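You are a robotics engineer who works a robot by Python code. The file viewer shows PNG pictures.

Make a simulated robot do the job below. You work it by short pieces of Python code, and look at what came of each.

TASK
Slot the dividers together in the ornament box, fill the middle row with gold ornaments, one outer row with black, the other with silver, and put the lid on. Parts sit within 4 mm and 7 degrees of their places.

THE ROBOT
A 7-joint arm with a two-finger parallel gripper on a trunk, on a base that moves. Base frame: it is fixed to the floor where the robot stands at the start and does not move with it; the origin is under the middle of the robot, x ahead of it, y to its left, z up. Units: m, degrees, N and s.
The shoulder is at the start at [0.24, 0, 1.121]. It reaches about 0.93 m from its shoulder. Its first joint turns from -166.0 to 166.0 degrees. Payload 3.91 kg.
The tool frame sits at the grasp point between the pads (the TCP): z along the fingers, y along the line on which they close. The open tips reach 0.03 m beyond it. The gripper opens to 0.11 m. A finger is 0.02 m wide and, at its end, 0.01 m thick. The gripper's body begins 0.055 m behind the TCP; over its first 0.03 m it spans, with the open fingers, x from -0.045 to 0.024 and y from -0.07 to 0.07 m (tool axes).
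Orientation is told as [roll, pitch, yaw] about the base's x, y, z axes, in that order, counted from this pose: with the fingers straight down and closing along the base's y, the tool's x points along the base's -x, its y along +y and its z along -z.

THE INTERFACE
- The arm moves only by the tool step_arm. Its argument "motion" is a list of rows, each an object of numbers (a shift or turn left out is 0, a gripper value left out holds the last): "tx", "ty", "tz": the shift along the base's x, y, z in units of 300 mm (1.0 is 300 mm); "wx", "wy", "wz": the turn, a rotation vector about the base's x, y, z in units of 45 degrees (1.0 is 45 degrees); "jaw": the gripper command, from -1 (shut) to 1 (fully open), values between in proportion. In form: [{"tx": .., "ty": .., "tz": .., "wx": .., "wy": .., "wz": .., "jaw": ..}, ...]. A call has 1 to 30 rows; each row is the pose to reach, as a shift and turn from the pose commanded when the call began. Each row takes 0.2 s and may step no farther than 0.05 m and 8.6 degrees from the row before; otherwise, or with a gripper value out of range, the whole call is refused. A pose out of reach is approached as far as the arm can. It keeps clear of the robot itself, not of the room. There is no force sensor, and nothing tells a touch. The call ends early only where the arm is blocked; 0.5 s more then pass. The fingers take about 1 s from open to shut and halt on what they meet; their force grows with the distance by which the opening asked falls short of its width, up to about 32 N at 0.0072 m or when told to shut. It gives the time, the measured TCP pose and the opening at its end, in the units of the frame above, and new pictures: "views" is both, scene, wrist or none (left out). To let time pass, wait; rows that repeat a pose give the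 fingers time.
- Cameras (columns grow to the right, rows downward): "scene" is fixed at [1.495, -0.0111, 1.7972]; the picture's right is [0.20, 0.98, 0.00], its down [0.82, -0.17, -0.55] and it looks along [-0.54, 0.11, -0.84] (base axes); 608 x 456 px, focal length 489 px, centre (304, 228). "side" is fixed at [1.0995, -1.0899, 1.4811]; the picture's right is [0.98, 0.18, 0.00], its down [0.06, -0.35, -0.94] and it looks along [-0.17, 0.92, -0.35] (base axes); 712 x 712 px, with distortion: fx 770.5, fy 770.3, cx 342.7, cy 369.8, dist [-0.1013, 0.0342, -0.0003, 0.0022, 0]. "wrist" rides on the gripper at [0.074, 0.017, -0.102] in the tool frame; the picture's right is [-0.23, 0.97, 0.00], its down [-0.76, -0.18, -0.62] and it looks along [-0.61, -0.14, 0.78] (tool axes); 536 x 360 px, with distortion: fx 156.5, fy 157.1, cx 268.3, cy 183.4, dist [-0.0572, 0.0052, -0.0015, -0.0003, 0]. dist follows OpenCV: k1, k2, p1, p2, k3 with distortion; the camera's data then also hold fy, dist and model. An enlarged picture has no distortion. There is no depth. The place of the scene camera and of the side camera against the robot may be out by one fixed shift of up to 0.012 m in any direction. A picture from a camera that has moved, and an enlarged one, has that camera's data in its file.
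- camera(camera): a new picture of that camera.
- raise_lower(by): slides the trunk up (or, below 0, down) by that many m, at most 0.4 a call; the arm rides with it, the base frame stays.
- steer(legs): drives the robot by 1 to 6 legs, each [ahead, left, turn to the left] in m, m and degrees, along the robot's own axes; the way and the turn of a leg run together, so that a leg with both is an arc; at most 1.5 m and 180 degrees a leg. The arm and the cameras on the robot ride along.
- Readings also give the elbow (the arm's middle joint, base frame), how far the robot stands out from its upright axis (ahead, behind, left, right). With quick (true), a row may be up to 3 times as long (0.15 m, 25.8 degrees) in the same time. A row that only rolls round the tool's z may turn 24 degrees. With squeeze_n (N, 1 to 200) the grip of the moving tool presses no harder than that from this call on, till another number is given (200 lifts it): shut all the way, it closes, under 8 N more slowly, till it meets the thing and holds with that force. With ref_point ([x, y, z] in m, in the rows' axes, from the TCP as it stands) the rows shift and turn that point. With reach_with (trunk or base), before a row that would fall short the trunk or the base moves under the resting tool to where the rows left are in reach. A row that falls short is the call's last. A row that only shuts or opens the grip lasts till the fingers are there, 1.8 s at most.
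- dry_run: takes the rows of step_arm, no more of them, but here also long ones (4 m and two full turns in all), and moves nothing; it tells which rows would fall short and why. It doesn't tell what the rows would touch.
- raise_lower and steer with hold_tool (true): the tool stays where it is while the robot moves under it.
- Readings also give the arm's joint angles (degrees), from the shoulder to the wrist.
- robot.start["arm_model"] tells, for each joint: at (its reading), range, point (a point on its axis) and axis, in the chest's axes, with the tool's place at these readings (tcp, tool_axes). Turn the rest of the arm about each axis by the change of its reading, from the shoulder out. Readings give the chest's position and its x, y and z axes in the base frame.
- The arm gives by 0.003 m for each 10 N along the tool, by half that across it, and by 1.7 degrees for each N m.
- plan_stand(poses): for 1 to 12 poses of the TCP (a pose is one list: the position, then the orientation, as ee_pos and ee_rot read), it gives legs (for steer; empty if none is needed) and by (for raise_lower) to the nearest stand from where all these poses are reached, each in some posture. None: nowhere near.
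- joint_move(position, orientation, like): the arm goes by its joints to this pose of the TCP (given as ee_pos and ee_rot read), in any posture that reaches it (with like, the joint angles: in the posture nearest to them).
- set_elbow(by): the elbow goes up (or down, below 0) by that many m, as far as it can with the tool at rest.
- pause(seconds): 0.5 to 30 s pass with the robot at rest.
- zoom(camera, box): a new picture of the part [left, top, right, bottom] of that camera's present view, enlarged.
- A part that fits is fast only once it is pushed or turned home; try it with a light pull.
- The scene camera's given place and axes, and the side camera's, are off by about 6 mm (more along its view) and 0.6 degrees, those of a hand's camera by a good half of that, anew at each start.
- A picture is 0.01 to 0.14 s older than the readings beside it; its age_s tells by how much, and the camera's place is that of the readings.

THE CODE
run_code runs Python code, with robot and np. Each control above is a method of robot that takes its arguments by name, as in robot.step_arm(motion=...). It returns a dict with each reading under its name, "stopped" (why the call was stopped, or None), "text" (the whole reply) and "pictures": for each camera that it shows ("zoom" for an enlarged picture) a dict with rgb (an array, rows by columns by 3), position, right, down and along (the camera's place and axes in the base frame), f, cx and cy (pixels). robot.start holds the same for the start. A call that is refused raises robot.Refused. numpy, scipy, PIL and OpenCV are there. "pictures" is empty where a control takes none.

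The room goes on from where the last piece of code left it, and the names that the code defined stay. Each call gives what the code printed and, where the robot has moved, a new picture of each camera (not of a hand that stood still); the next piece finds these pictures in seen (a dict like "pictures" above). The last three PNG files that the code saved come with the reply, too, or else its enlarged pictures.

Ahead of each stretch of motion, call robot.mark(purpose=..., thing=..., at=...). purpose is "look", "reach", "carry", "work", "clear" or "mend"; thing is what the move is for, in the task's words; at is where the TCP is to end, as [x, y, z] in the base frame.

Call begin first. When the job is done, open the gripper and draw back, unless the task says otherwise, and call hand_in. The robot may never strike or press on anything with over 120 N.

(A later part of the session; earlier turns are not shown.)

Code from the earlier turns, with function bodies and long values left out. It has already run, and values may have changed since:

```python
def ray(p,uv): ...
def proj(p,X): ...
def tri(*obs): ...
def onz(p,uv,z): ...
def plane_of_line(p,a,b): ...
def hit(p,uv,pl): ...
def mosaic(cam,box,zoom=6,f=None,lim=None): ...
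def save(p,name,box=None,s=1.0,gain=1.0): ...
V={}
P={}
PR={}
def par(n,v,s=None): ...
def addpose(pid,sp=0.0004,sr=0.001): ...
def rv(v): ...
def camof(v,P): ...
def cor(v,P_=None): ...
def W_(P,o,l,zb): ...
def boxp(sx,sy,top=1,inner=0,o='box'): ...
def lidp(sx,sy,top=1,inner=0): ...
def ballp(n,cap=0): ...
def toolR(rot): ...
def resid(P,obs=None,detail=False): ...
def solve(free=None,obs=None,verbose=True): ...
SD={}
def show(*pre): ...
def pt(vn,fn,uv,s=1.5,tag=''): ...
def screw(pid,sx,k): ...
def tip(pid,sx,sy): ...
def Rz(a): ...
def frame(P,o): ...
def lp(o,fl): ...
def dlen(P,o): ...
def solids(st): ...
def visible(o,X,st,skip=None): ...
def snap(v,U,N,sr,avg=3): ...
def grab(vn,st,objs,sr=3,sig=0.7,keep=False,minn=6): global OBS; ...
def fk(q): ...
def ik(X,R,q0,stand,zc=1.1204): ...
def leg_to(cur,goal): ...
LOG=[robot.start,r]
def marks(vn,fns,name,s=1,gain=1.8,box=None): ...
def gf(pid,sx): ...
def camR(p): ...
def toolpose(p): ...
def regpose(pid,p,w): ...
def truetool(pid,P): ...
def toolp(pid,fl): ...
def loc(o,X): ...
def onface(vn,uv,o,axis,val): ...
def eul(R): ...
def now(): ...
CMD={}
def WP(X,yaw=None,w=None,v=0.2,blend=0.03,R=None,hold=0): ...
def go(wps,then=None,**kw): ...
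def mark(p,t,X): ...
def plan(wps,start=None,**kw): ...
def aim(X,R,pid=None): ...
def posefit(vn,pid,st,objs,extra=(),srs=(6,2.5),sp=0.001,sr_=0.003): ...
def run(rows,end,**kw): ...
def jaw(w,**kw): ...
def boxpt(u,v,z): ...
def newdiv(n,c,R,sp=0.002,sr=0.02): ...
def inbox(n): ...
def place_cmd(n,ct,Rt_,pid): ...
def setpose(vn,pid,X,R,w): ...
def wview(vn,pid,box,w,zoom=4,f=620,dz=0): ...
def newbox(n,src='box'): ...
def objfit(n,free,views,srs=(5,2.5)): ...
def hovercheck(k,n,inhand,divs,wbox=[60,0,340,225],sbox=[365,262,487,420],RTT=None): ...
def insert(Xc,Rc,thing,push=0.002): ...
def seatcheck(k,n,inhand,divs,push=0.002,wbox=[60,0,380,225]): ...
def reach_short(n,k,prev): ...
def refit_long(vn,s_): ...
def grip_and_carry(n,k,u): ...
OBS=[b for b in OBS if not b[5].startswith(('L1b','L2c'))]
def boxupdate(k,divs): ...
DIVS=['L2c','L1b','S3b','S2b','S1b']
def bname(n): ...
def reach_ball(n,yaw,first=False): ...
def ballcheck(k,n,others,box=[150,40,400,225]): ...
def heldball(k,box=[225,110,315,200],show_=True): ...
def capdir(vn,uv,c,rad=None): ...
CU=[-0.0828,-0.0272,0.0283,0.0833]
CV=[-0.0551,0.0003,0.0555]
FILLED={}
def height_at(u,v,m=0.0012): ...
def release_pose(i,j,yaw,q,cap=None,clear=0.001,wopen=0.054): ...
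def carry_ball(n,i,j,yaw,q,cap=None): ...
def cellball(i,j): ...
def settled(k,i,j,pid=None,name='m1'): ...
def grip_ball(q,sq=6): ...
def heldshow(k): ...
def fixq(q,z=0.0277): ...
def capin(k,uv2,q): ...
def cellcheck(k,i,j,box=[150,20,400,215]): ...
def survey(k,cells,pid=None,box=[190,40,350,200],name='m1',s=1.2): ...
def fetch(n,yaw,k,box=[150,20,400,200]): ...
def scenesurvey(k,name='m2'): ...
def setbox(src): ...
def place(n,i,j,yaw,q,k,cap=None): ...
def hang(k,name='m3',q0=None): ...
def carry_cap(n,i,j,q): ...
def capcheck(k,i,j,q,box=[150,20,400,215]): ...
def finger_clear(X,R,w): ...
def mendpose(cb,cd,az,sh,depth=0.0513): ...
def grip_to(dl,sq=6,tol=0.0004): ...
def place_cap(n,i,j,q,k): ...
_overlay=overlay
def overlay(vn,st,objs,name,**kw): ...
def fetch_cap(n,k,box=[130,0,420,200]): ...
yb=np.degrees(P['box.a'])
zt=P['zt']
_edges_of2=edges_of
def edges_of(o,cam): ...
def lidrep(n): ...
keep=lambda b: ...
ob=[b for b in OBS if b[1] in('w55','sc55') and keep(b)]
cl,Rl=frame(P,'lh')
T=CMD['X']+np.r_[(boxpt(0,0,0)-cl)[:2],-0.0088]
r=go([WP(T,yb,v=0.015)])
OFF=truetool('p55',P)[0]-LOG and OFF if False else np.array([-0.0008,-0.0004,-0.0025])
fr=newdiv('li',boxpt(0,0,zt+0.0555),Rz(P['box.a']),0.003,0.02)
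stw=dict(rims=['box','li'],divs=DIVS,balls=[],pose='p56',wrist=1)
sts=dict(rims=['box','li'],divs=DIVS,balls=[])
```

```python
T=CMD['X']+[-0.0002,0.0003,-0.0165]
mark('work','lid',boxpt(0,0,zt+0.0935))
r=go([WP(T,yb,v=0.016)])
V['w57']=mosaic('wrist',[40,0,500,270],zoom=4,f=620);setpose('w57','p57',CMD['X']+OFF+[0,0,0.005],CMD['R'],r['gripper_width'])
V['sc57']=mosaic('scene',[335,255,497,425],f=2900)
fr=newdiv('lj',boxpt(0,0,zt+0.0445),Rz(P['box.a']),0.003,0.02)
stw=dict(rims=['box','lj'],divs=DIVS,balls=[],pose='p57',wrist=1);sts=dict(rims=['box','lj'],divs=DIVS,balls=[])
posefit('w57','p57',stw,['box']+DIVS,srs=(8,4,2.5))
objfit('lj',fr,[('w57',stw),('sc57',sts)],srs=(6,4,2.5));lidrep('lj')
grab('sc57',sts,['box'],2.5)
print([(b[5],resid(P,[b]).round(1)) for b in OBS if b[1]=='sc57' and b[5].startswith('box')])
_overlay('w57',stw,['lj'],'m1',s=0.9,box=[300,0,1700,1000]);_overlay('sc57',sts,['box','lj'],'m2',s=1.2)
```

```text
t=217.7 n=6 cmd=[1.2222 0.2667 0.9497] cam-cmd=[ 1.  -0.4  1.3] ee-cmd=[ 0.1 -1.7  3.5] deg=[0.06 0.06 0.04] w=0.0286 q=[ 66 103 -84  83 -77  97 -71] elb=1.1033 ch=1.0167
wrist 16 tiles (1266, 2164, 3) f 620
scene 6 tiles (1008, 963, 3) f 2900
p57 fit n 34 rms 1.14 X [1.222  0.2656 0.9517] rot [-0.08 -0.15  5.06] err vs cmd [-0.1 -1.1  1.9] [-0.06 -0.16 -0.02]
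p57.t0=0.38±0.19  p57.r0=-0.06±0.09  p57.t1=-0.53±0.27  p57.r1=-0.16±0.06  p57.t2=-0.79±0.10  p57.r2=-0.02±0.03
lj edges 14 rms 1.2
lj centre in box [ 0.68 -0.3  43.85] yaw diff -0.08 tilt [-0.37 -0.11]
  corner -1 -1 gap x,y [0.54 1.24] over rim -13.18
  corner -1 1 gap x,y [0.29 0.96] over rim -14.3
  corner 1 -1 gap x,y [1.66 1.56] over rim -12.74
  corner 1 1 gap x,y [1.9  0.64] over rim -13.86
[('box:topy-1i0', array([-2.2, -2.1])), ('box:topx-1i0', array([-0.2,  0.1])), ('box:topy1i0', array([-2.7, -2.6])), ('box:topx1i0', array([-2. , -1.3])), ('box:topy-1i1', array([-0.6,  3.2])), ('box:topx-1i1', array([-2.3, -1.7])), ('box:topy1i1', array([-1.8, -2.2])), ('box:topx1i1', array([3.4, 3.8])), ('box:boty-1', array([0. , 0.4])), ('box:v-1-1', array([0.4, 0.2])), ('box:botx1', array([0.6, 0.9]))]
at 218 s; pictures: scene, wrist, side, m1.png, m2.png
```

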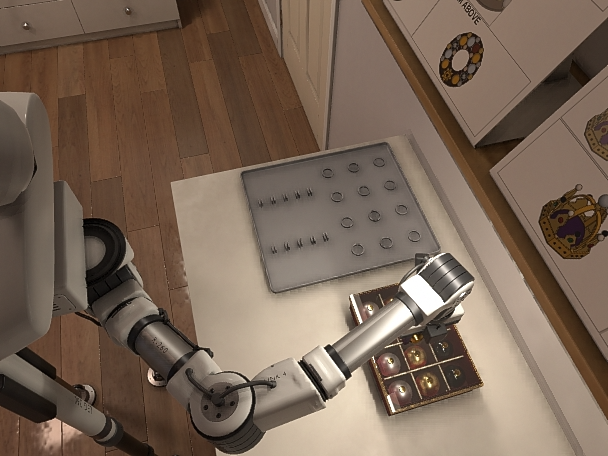

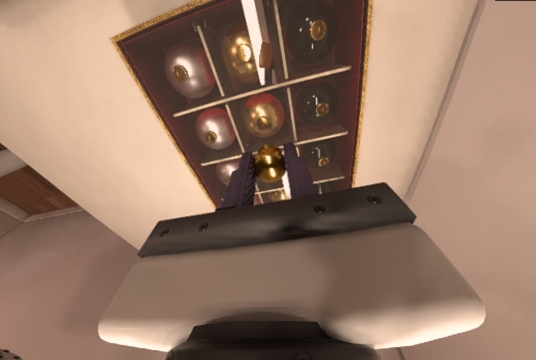

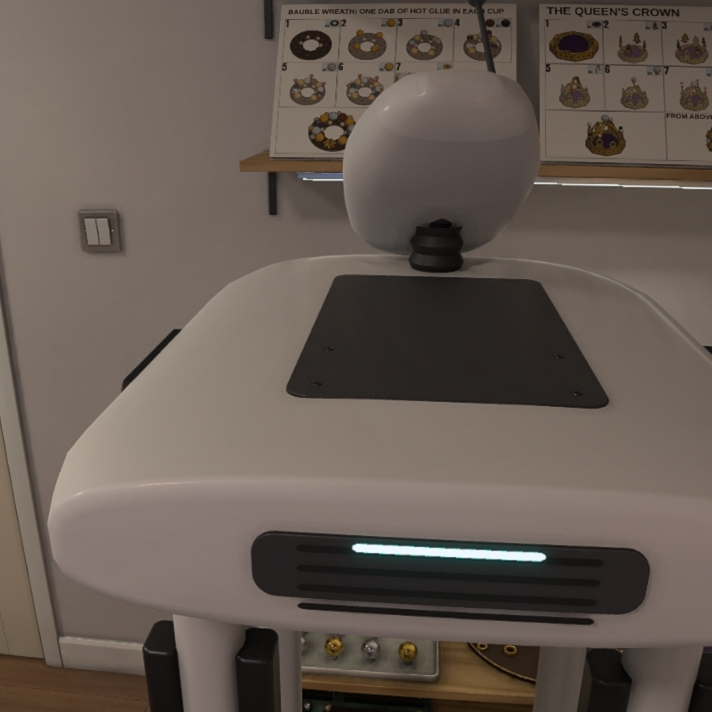

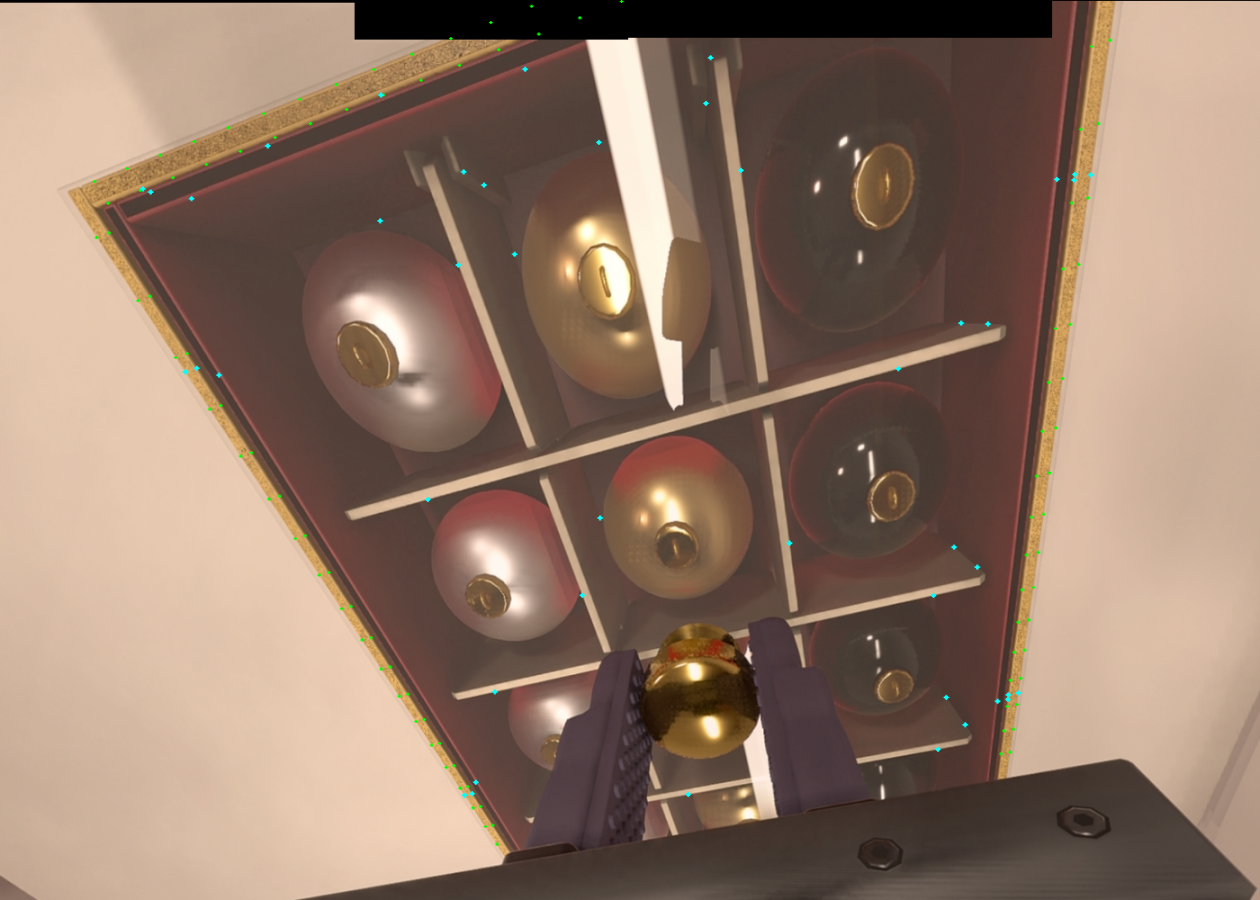

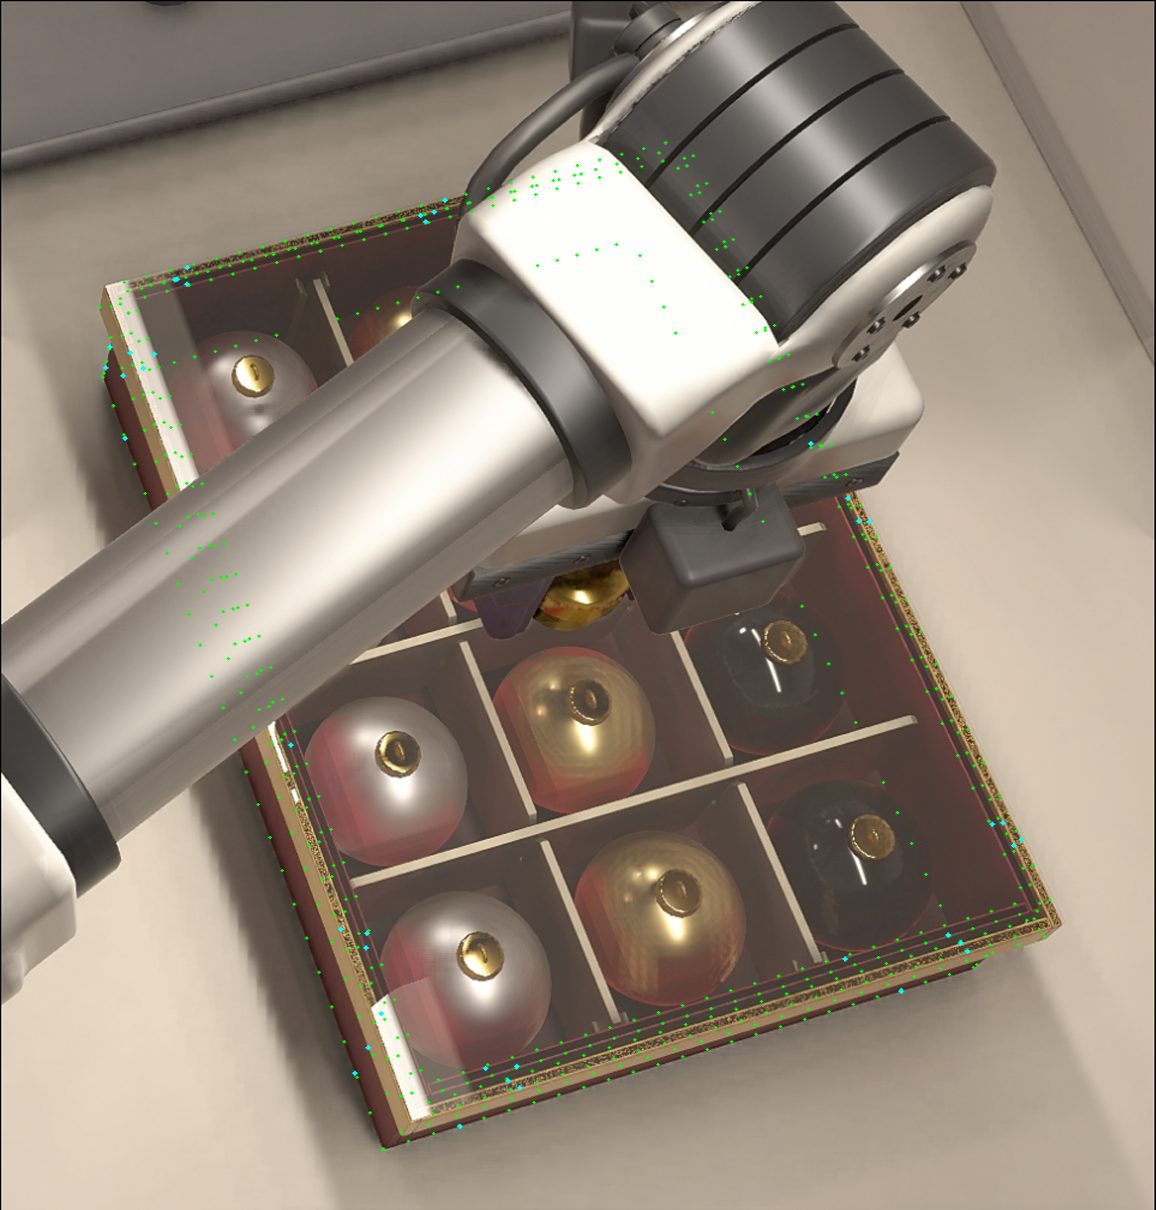

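```python
X0=CMD['X'].copy()
mark('work','lid',boxpt(0,0,zt+0.0925))
rows=[dict(tz=-0.003/.3,jaw=-1)]
r=run(rows,dict(X=X0+[0,0,-0.003],R=CMD['R'],w=0))
F=np.array([1.205,0.04,1.03])
mark('clear','lid',F)
U=np.array([X0[0],X0[1]-0.0003,0.9532])
d=(U-CMD['X'])/.3
rows=[dict(tx=d[0]/2,ty=d[1]/2,tz=d[2]/2,jaw=-1),dict(tx=d[0],ty=d[1],tz=d[2],jaw=-1),dict(tx=d[0],ty=d[1],tz=d[2],jaw=0.06/0.055-1)]
r=run(rows,dict(X=U,R=CMD['R'],w=0.06))
if r['gripper_width']>0.05:
    r=go([WP(U+[0,0,0.07],yb,w=0.08,v=0.12,blend=0.025),WP(F,yb,v=0.2)])
    V['sc58']=mosaic('scene',[335,260,497,425],f=2900);save(V['sc58'],'m1',gain=1.3,s=1.2)
```

```text
t=218.4 n=1 cmd=[1.2222 0.2667 0.9467] cam-cmd=[ 0.9 -0.4  4.1] ee-cmd=[ 0.  -1.7  6.3] deg=[0.1  0.02 0.04] w=0.0286 q=[ 66 103 -84  83 -78  97 -71] elb=1.1033 ch=1.0168
t=219.6 n=3 cmd=[1.2222 0.2664 0.9532] cam-cmd=[-0.8  0.1 -1. ] ee-cmd=[-1.6 -0.7 -0.8] deg=[ 0.13 -0.03  0.09] w=0.0595 q=[ 66 103 -84  83 -77  97 -71] elb=1.104 ch=1.0175
t=221.9 n=10 cmd=[1.205 0.04  1.03 ] cam-cmd=[-1.1  0.3 -1.1] ee-cmd=[-1.3 -1.1 -0.3] deg=[ 0.14 -0.04  0.09] w=0.0797 q=[ 97 106 -62 122 -61 103 -57] elb=1.1354 ch=1.0175
scene 6 tiles (978, 963, 3) f 2900
at 222 s; pictures: scene, wrist, side, m1.png
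```

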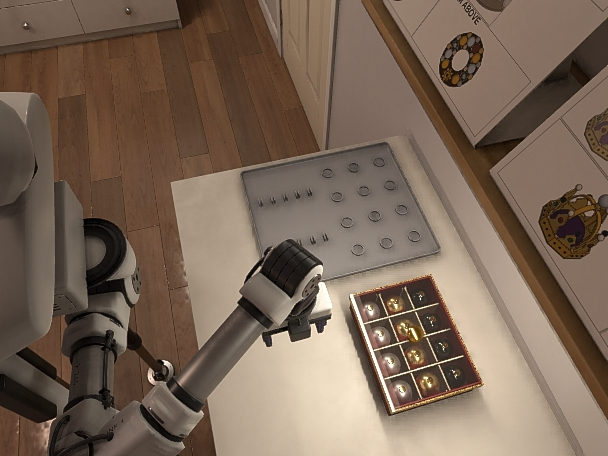

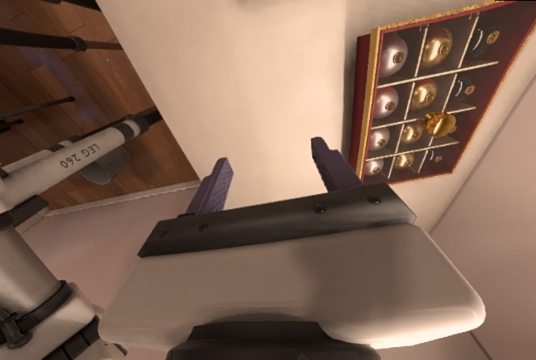

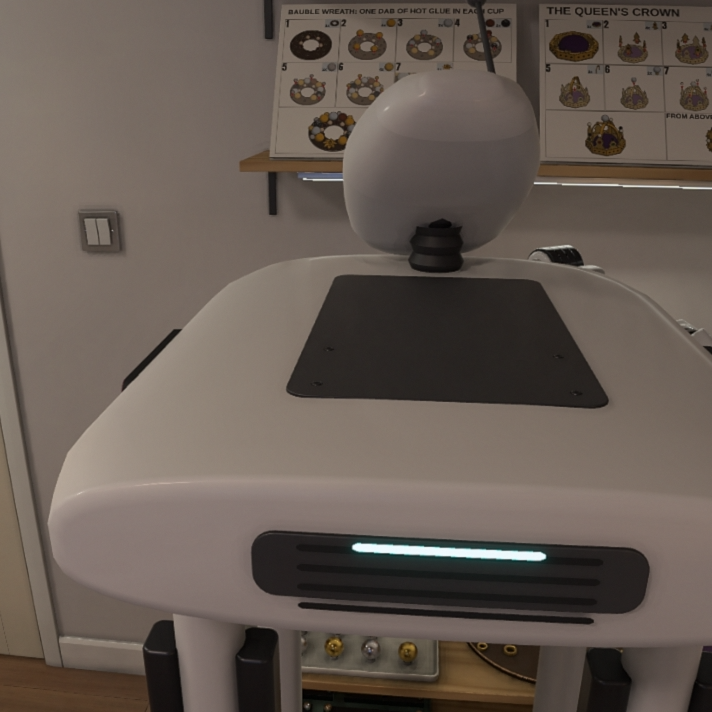

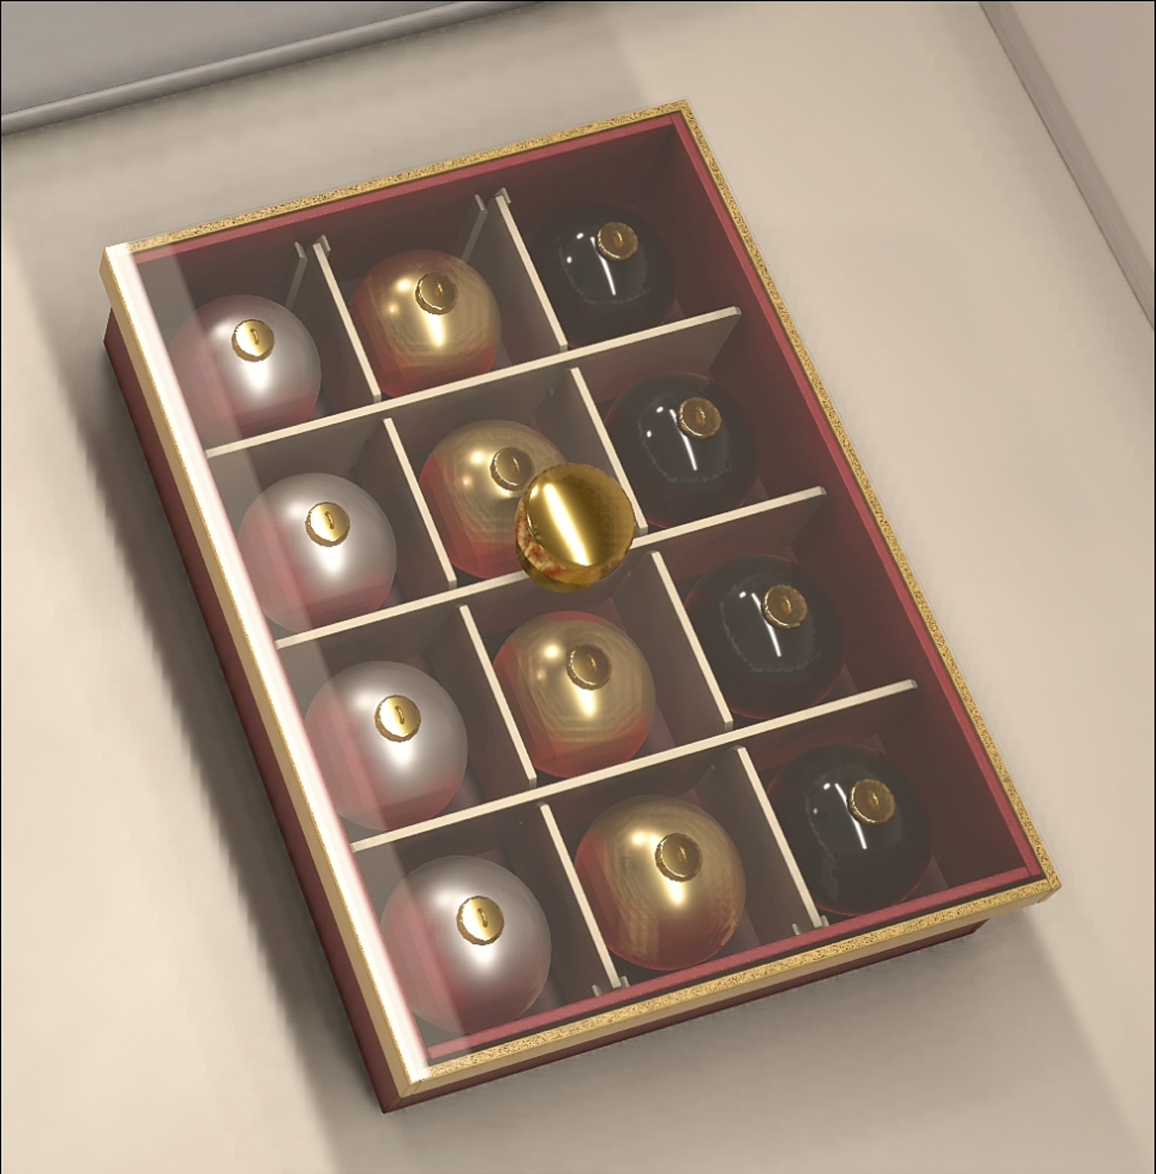

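```python
X,R=now()
V['w58']=mosaic('wrist',[320,0,536,200],zoom=4,f=620);setpose('w58','p58',X,R,0.08)
fr=newdiv('lk',boxpt(0,0,zt+0.0445),Rz(P['box.a']),0.003,0.02)
ns=[cellball(*c_) for c_ in FILLED]
stw=dict(rims=['box','lk'],divs=DIVS,balls=ns,pose='p58',wrist=1);sts=dict(rims=['box','lk'],divs=DIVS,balls=ns)
posefit('w58','p58',stw,['box']+DIVS,srs=(4,2.5))
objfit('lk',fr,[('w58',stw),('sc58',sts)],srs=(4,2.5));lidrep('lk')
out=[]
for n,c_ in zip(ns,FILLED):
    OBS[:]=[b for b in OBS if not b[5].startswith(n)]
    try:
        for sr in(5,2.5): grab('sc58',sts,[n],sr);solve([n+'.x',n+'.y'],[b for b in OBS if b[5].startswith(n)] or 1/0,verbose=False)
        out.append(f"{c_}{FILLED[c_]}:{((loc('box',ballp(n)(P))-[CU[c_[0]],CV[c_[1]],0])*1e3)[:2].round(1)}")
    except Exception as ex: out.append(f'{c_}: no fit')
print('\n'.join(out))
_overlay('sc58',sts,ns+['lk']+DIVS,'m1',s=1.2,pts=False);_overlay('w58',stw,['lk'],'m2',s=1.0,pts=False)
```

```text
wrist 6 tiles (955, 1066, 3) f 620
p58 fit n 34 rms 1.6 X [1.2046 0.0398 1.0283] rot [ 0.13 -0.14  5.16] err vs cmd [-0.4 -0.2 -1.7] [ 0.14 -0.13  0.09]
p58.t0=0.51±0.33  p58.r0=-0.00±0.07  p58.t1=-0.46±0.27  p58.r1=-0.09±0.06  p58.t2=-0.71±0.43  p58.r2=-0.01±0.04
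lk edges 17 rms 0.94
lk centre in box [ 0.29 -0.01 44.05] yaw diff -0.03 tilt [-0.06  0.08]
  corner -1 -1 gap x,y [0.85 1.07] over rim -13.07
  corner -1 1 gap x,y [0.77 1.14] over rim -13.25
  corner 1 -1 gap x,y [1.35 1.17] over rim -13.39
  corner 1 1 gap x,y [1.42 1.04] over rim -13.57
(2, 1)G:[ 1.1 -1.8]
(3, 1)G:[-1.1  0.3]
(1, 1)G:[-0.2 -0.1]
(0, 1)G:[ 1.2 -0.6]
(3, 2)K:[-0.4 -1.6]
(2, 2)K:[ 0.7 -1.1]
(1, 2)K:[ 0.5 -0.8]
(0, 2)K:[ 0.8 -1.3]
(3, 0)S:[-0.4  0.6]
(2, 0)S:[ 0.4 -0.4]
(1, 0)S:[0.8 0.9]
(0, 0)S:[0.4 0.1]
at 222 s; pictures: m1.png, m2.png
```

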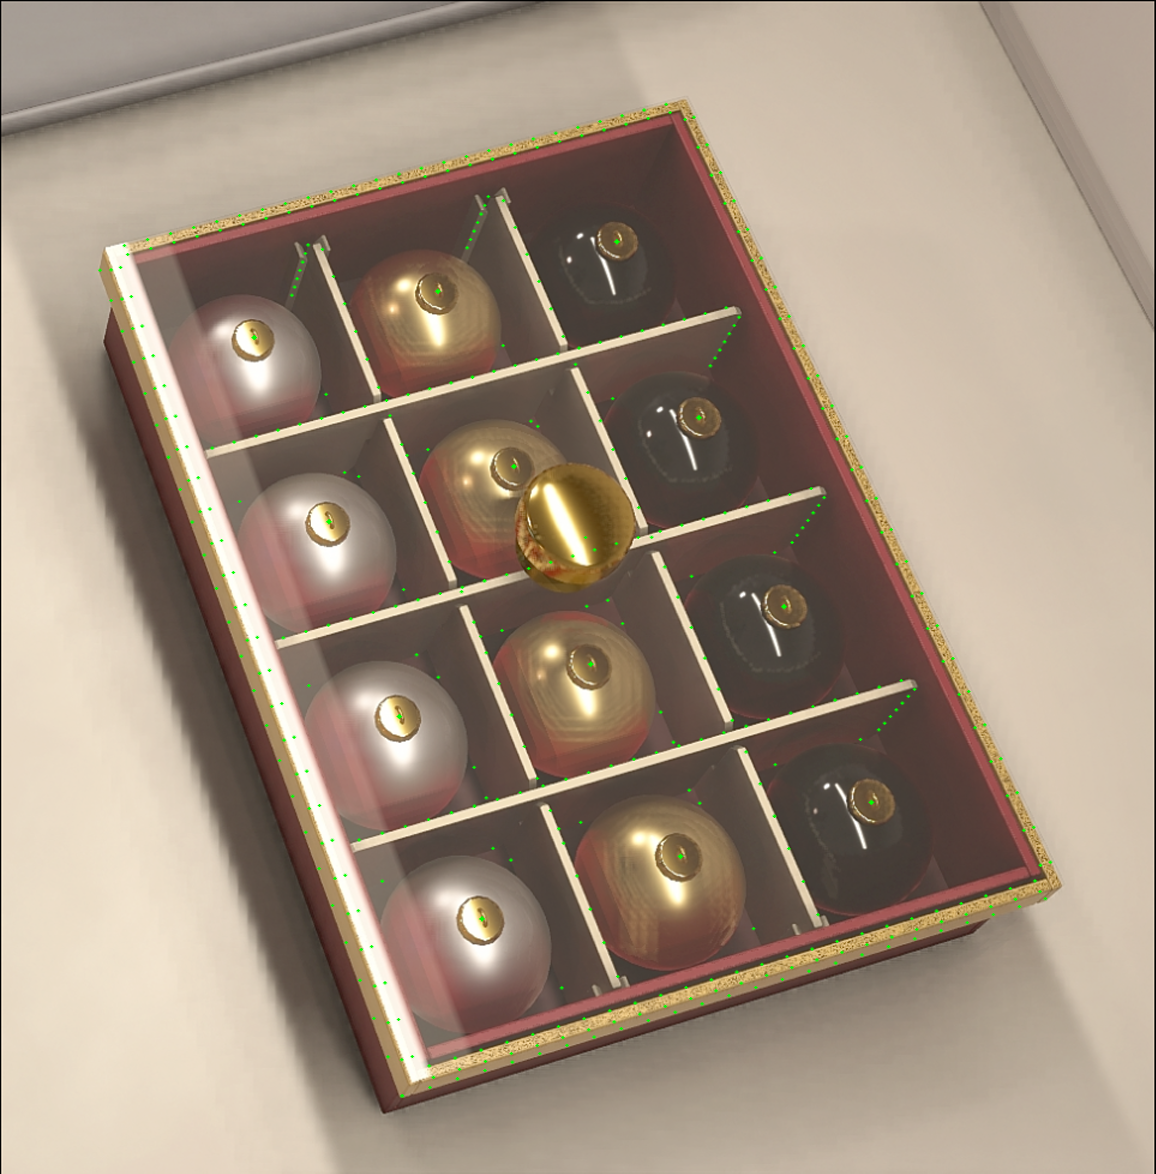

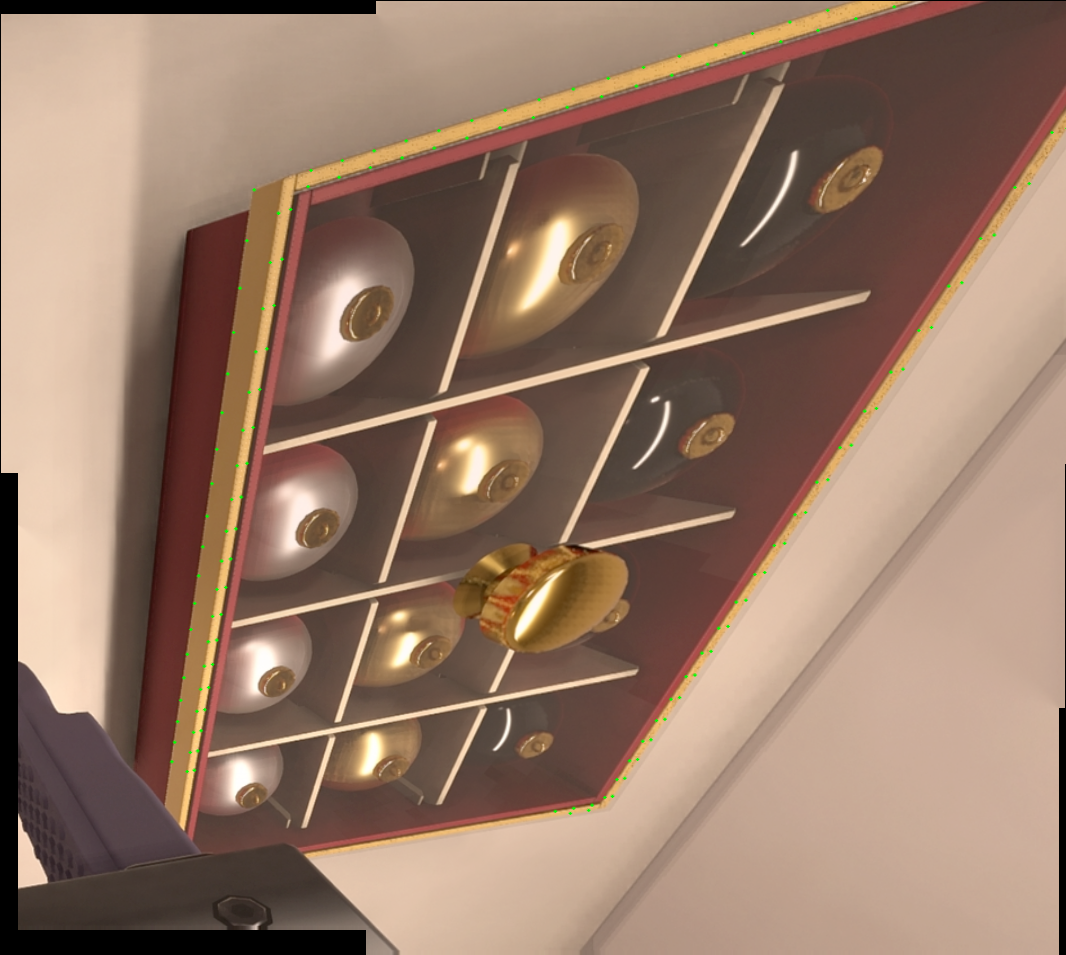

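Request:
hand_in()

```text
Handed in.
```

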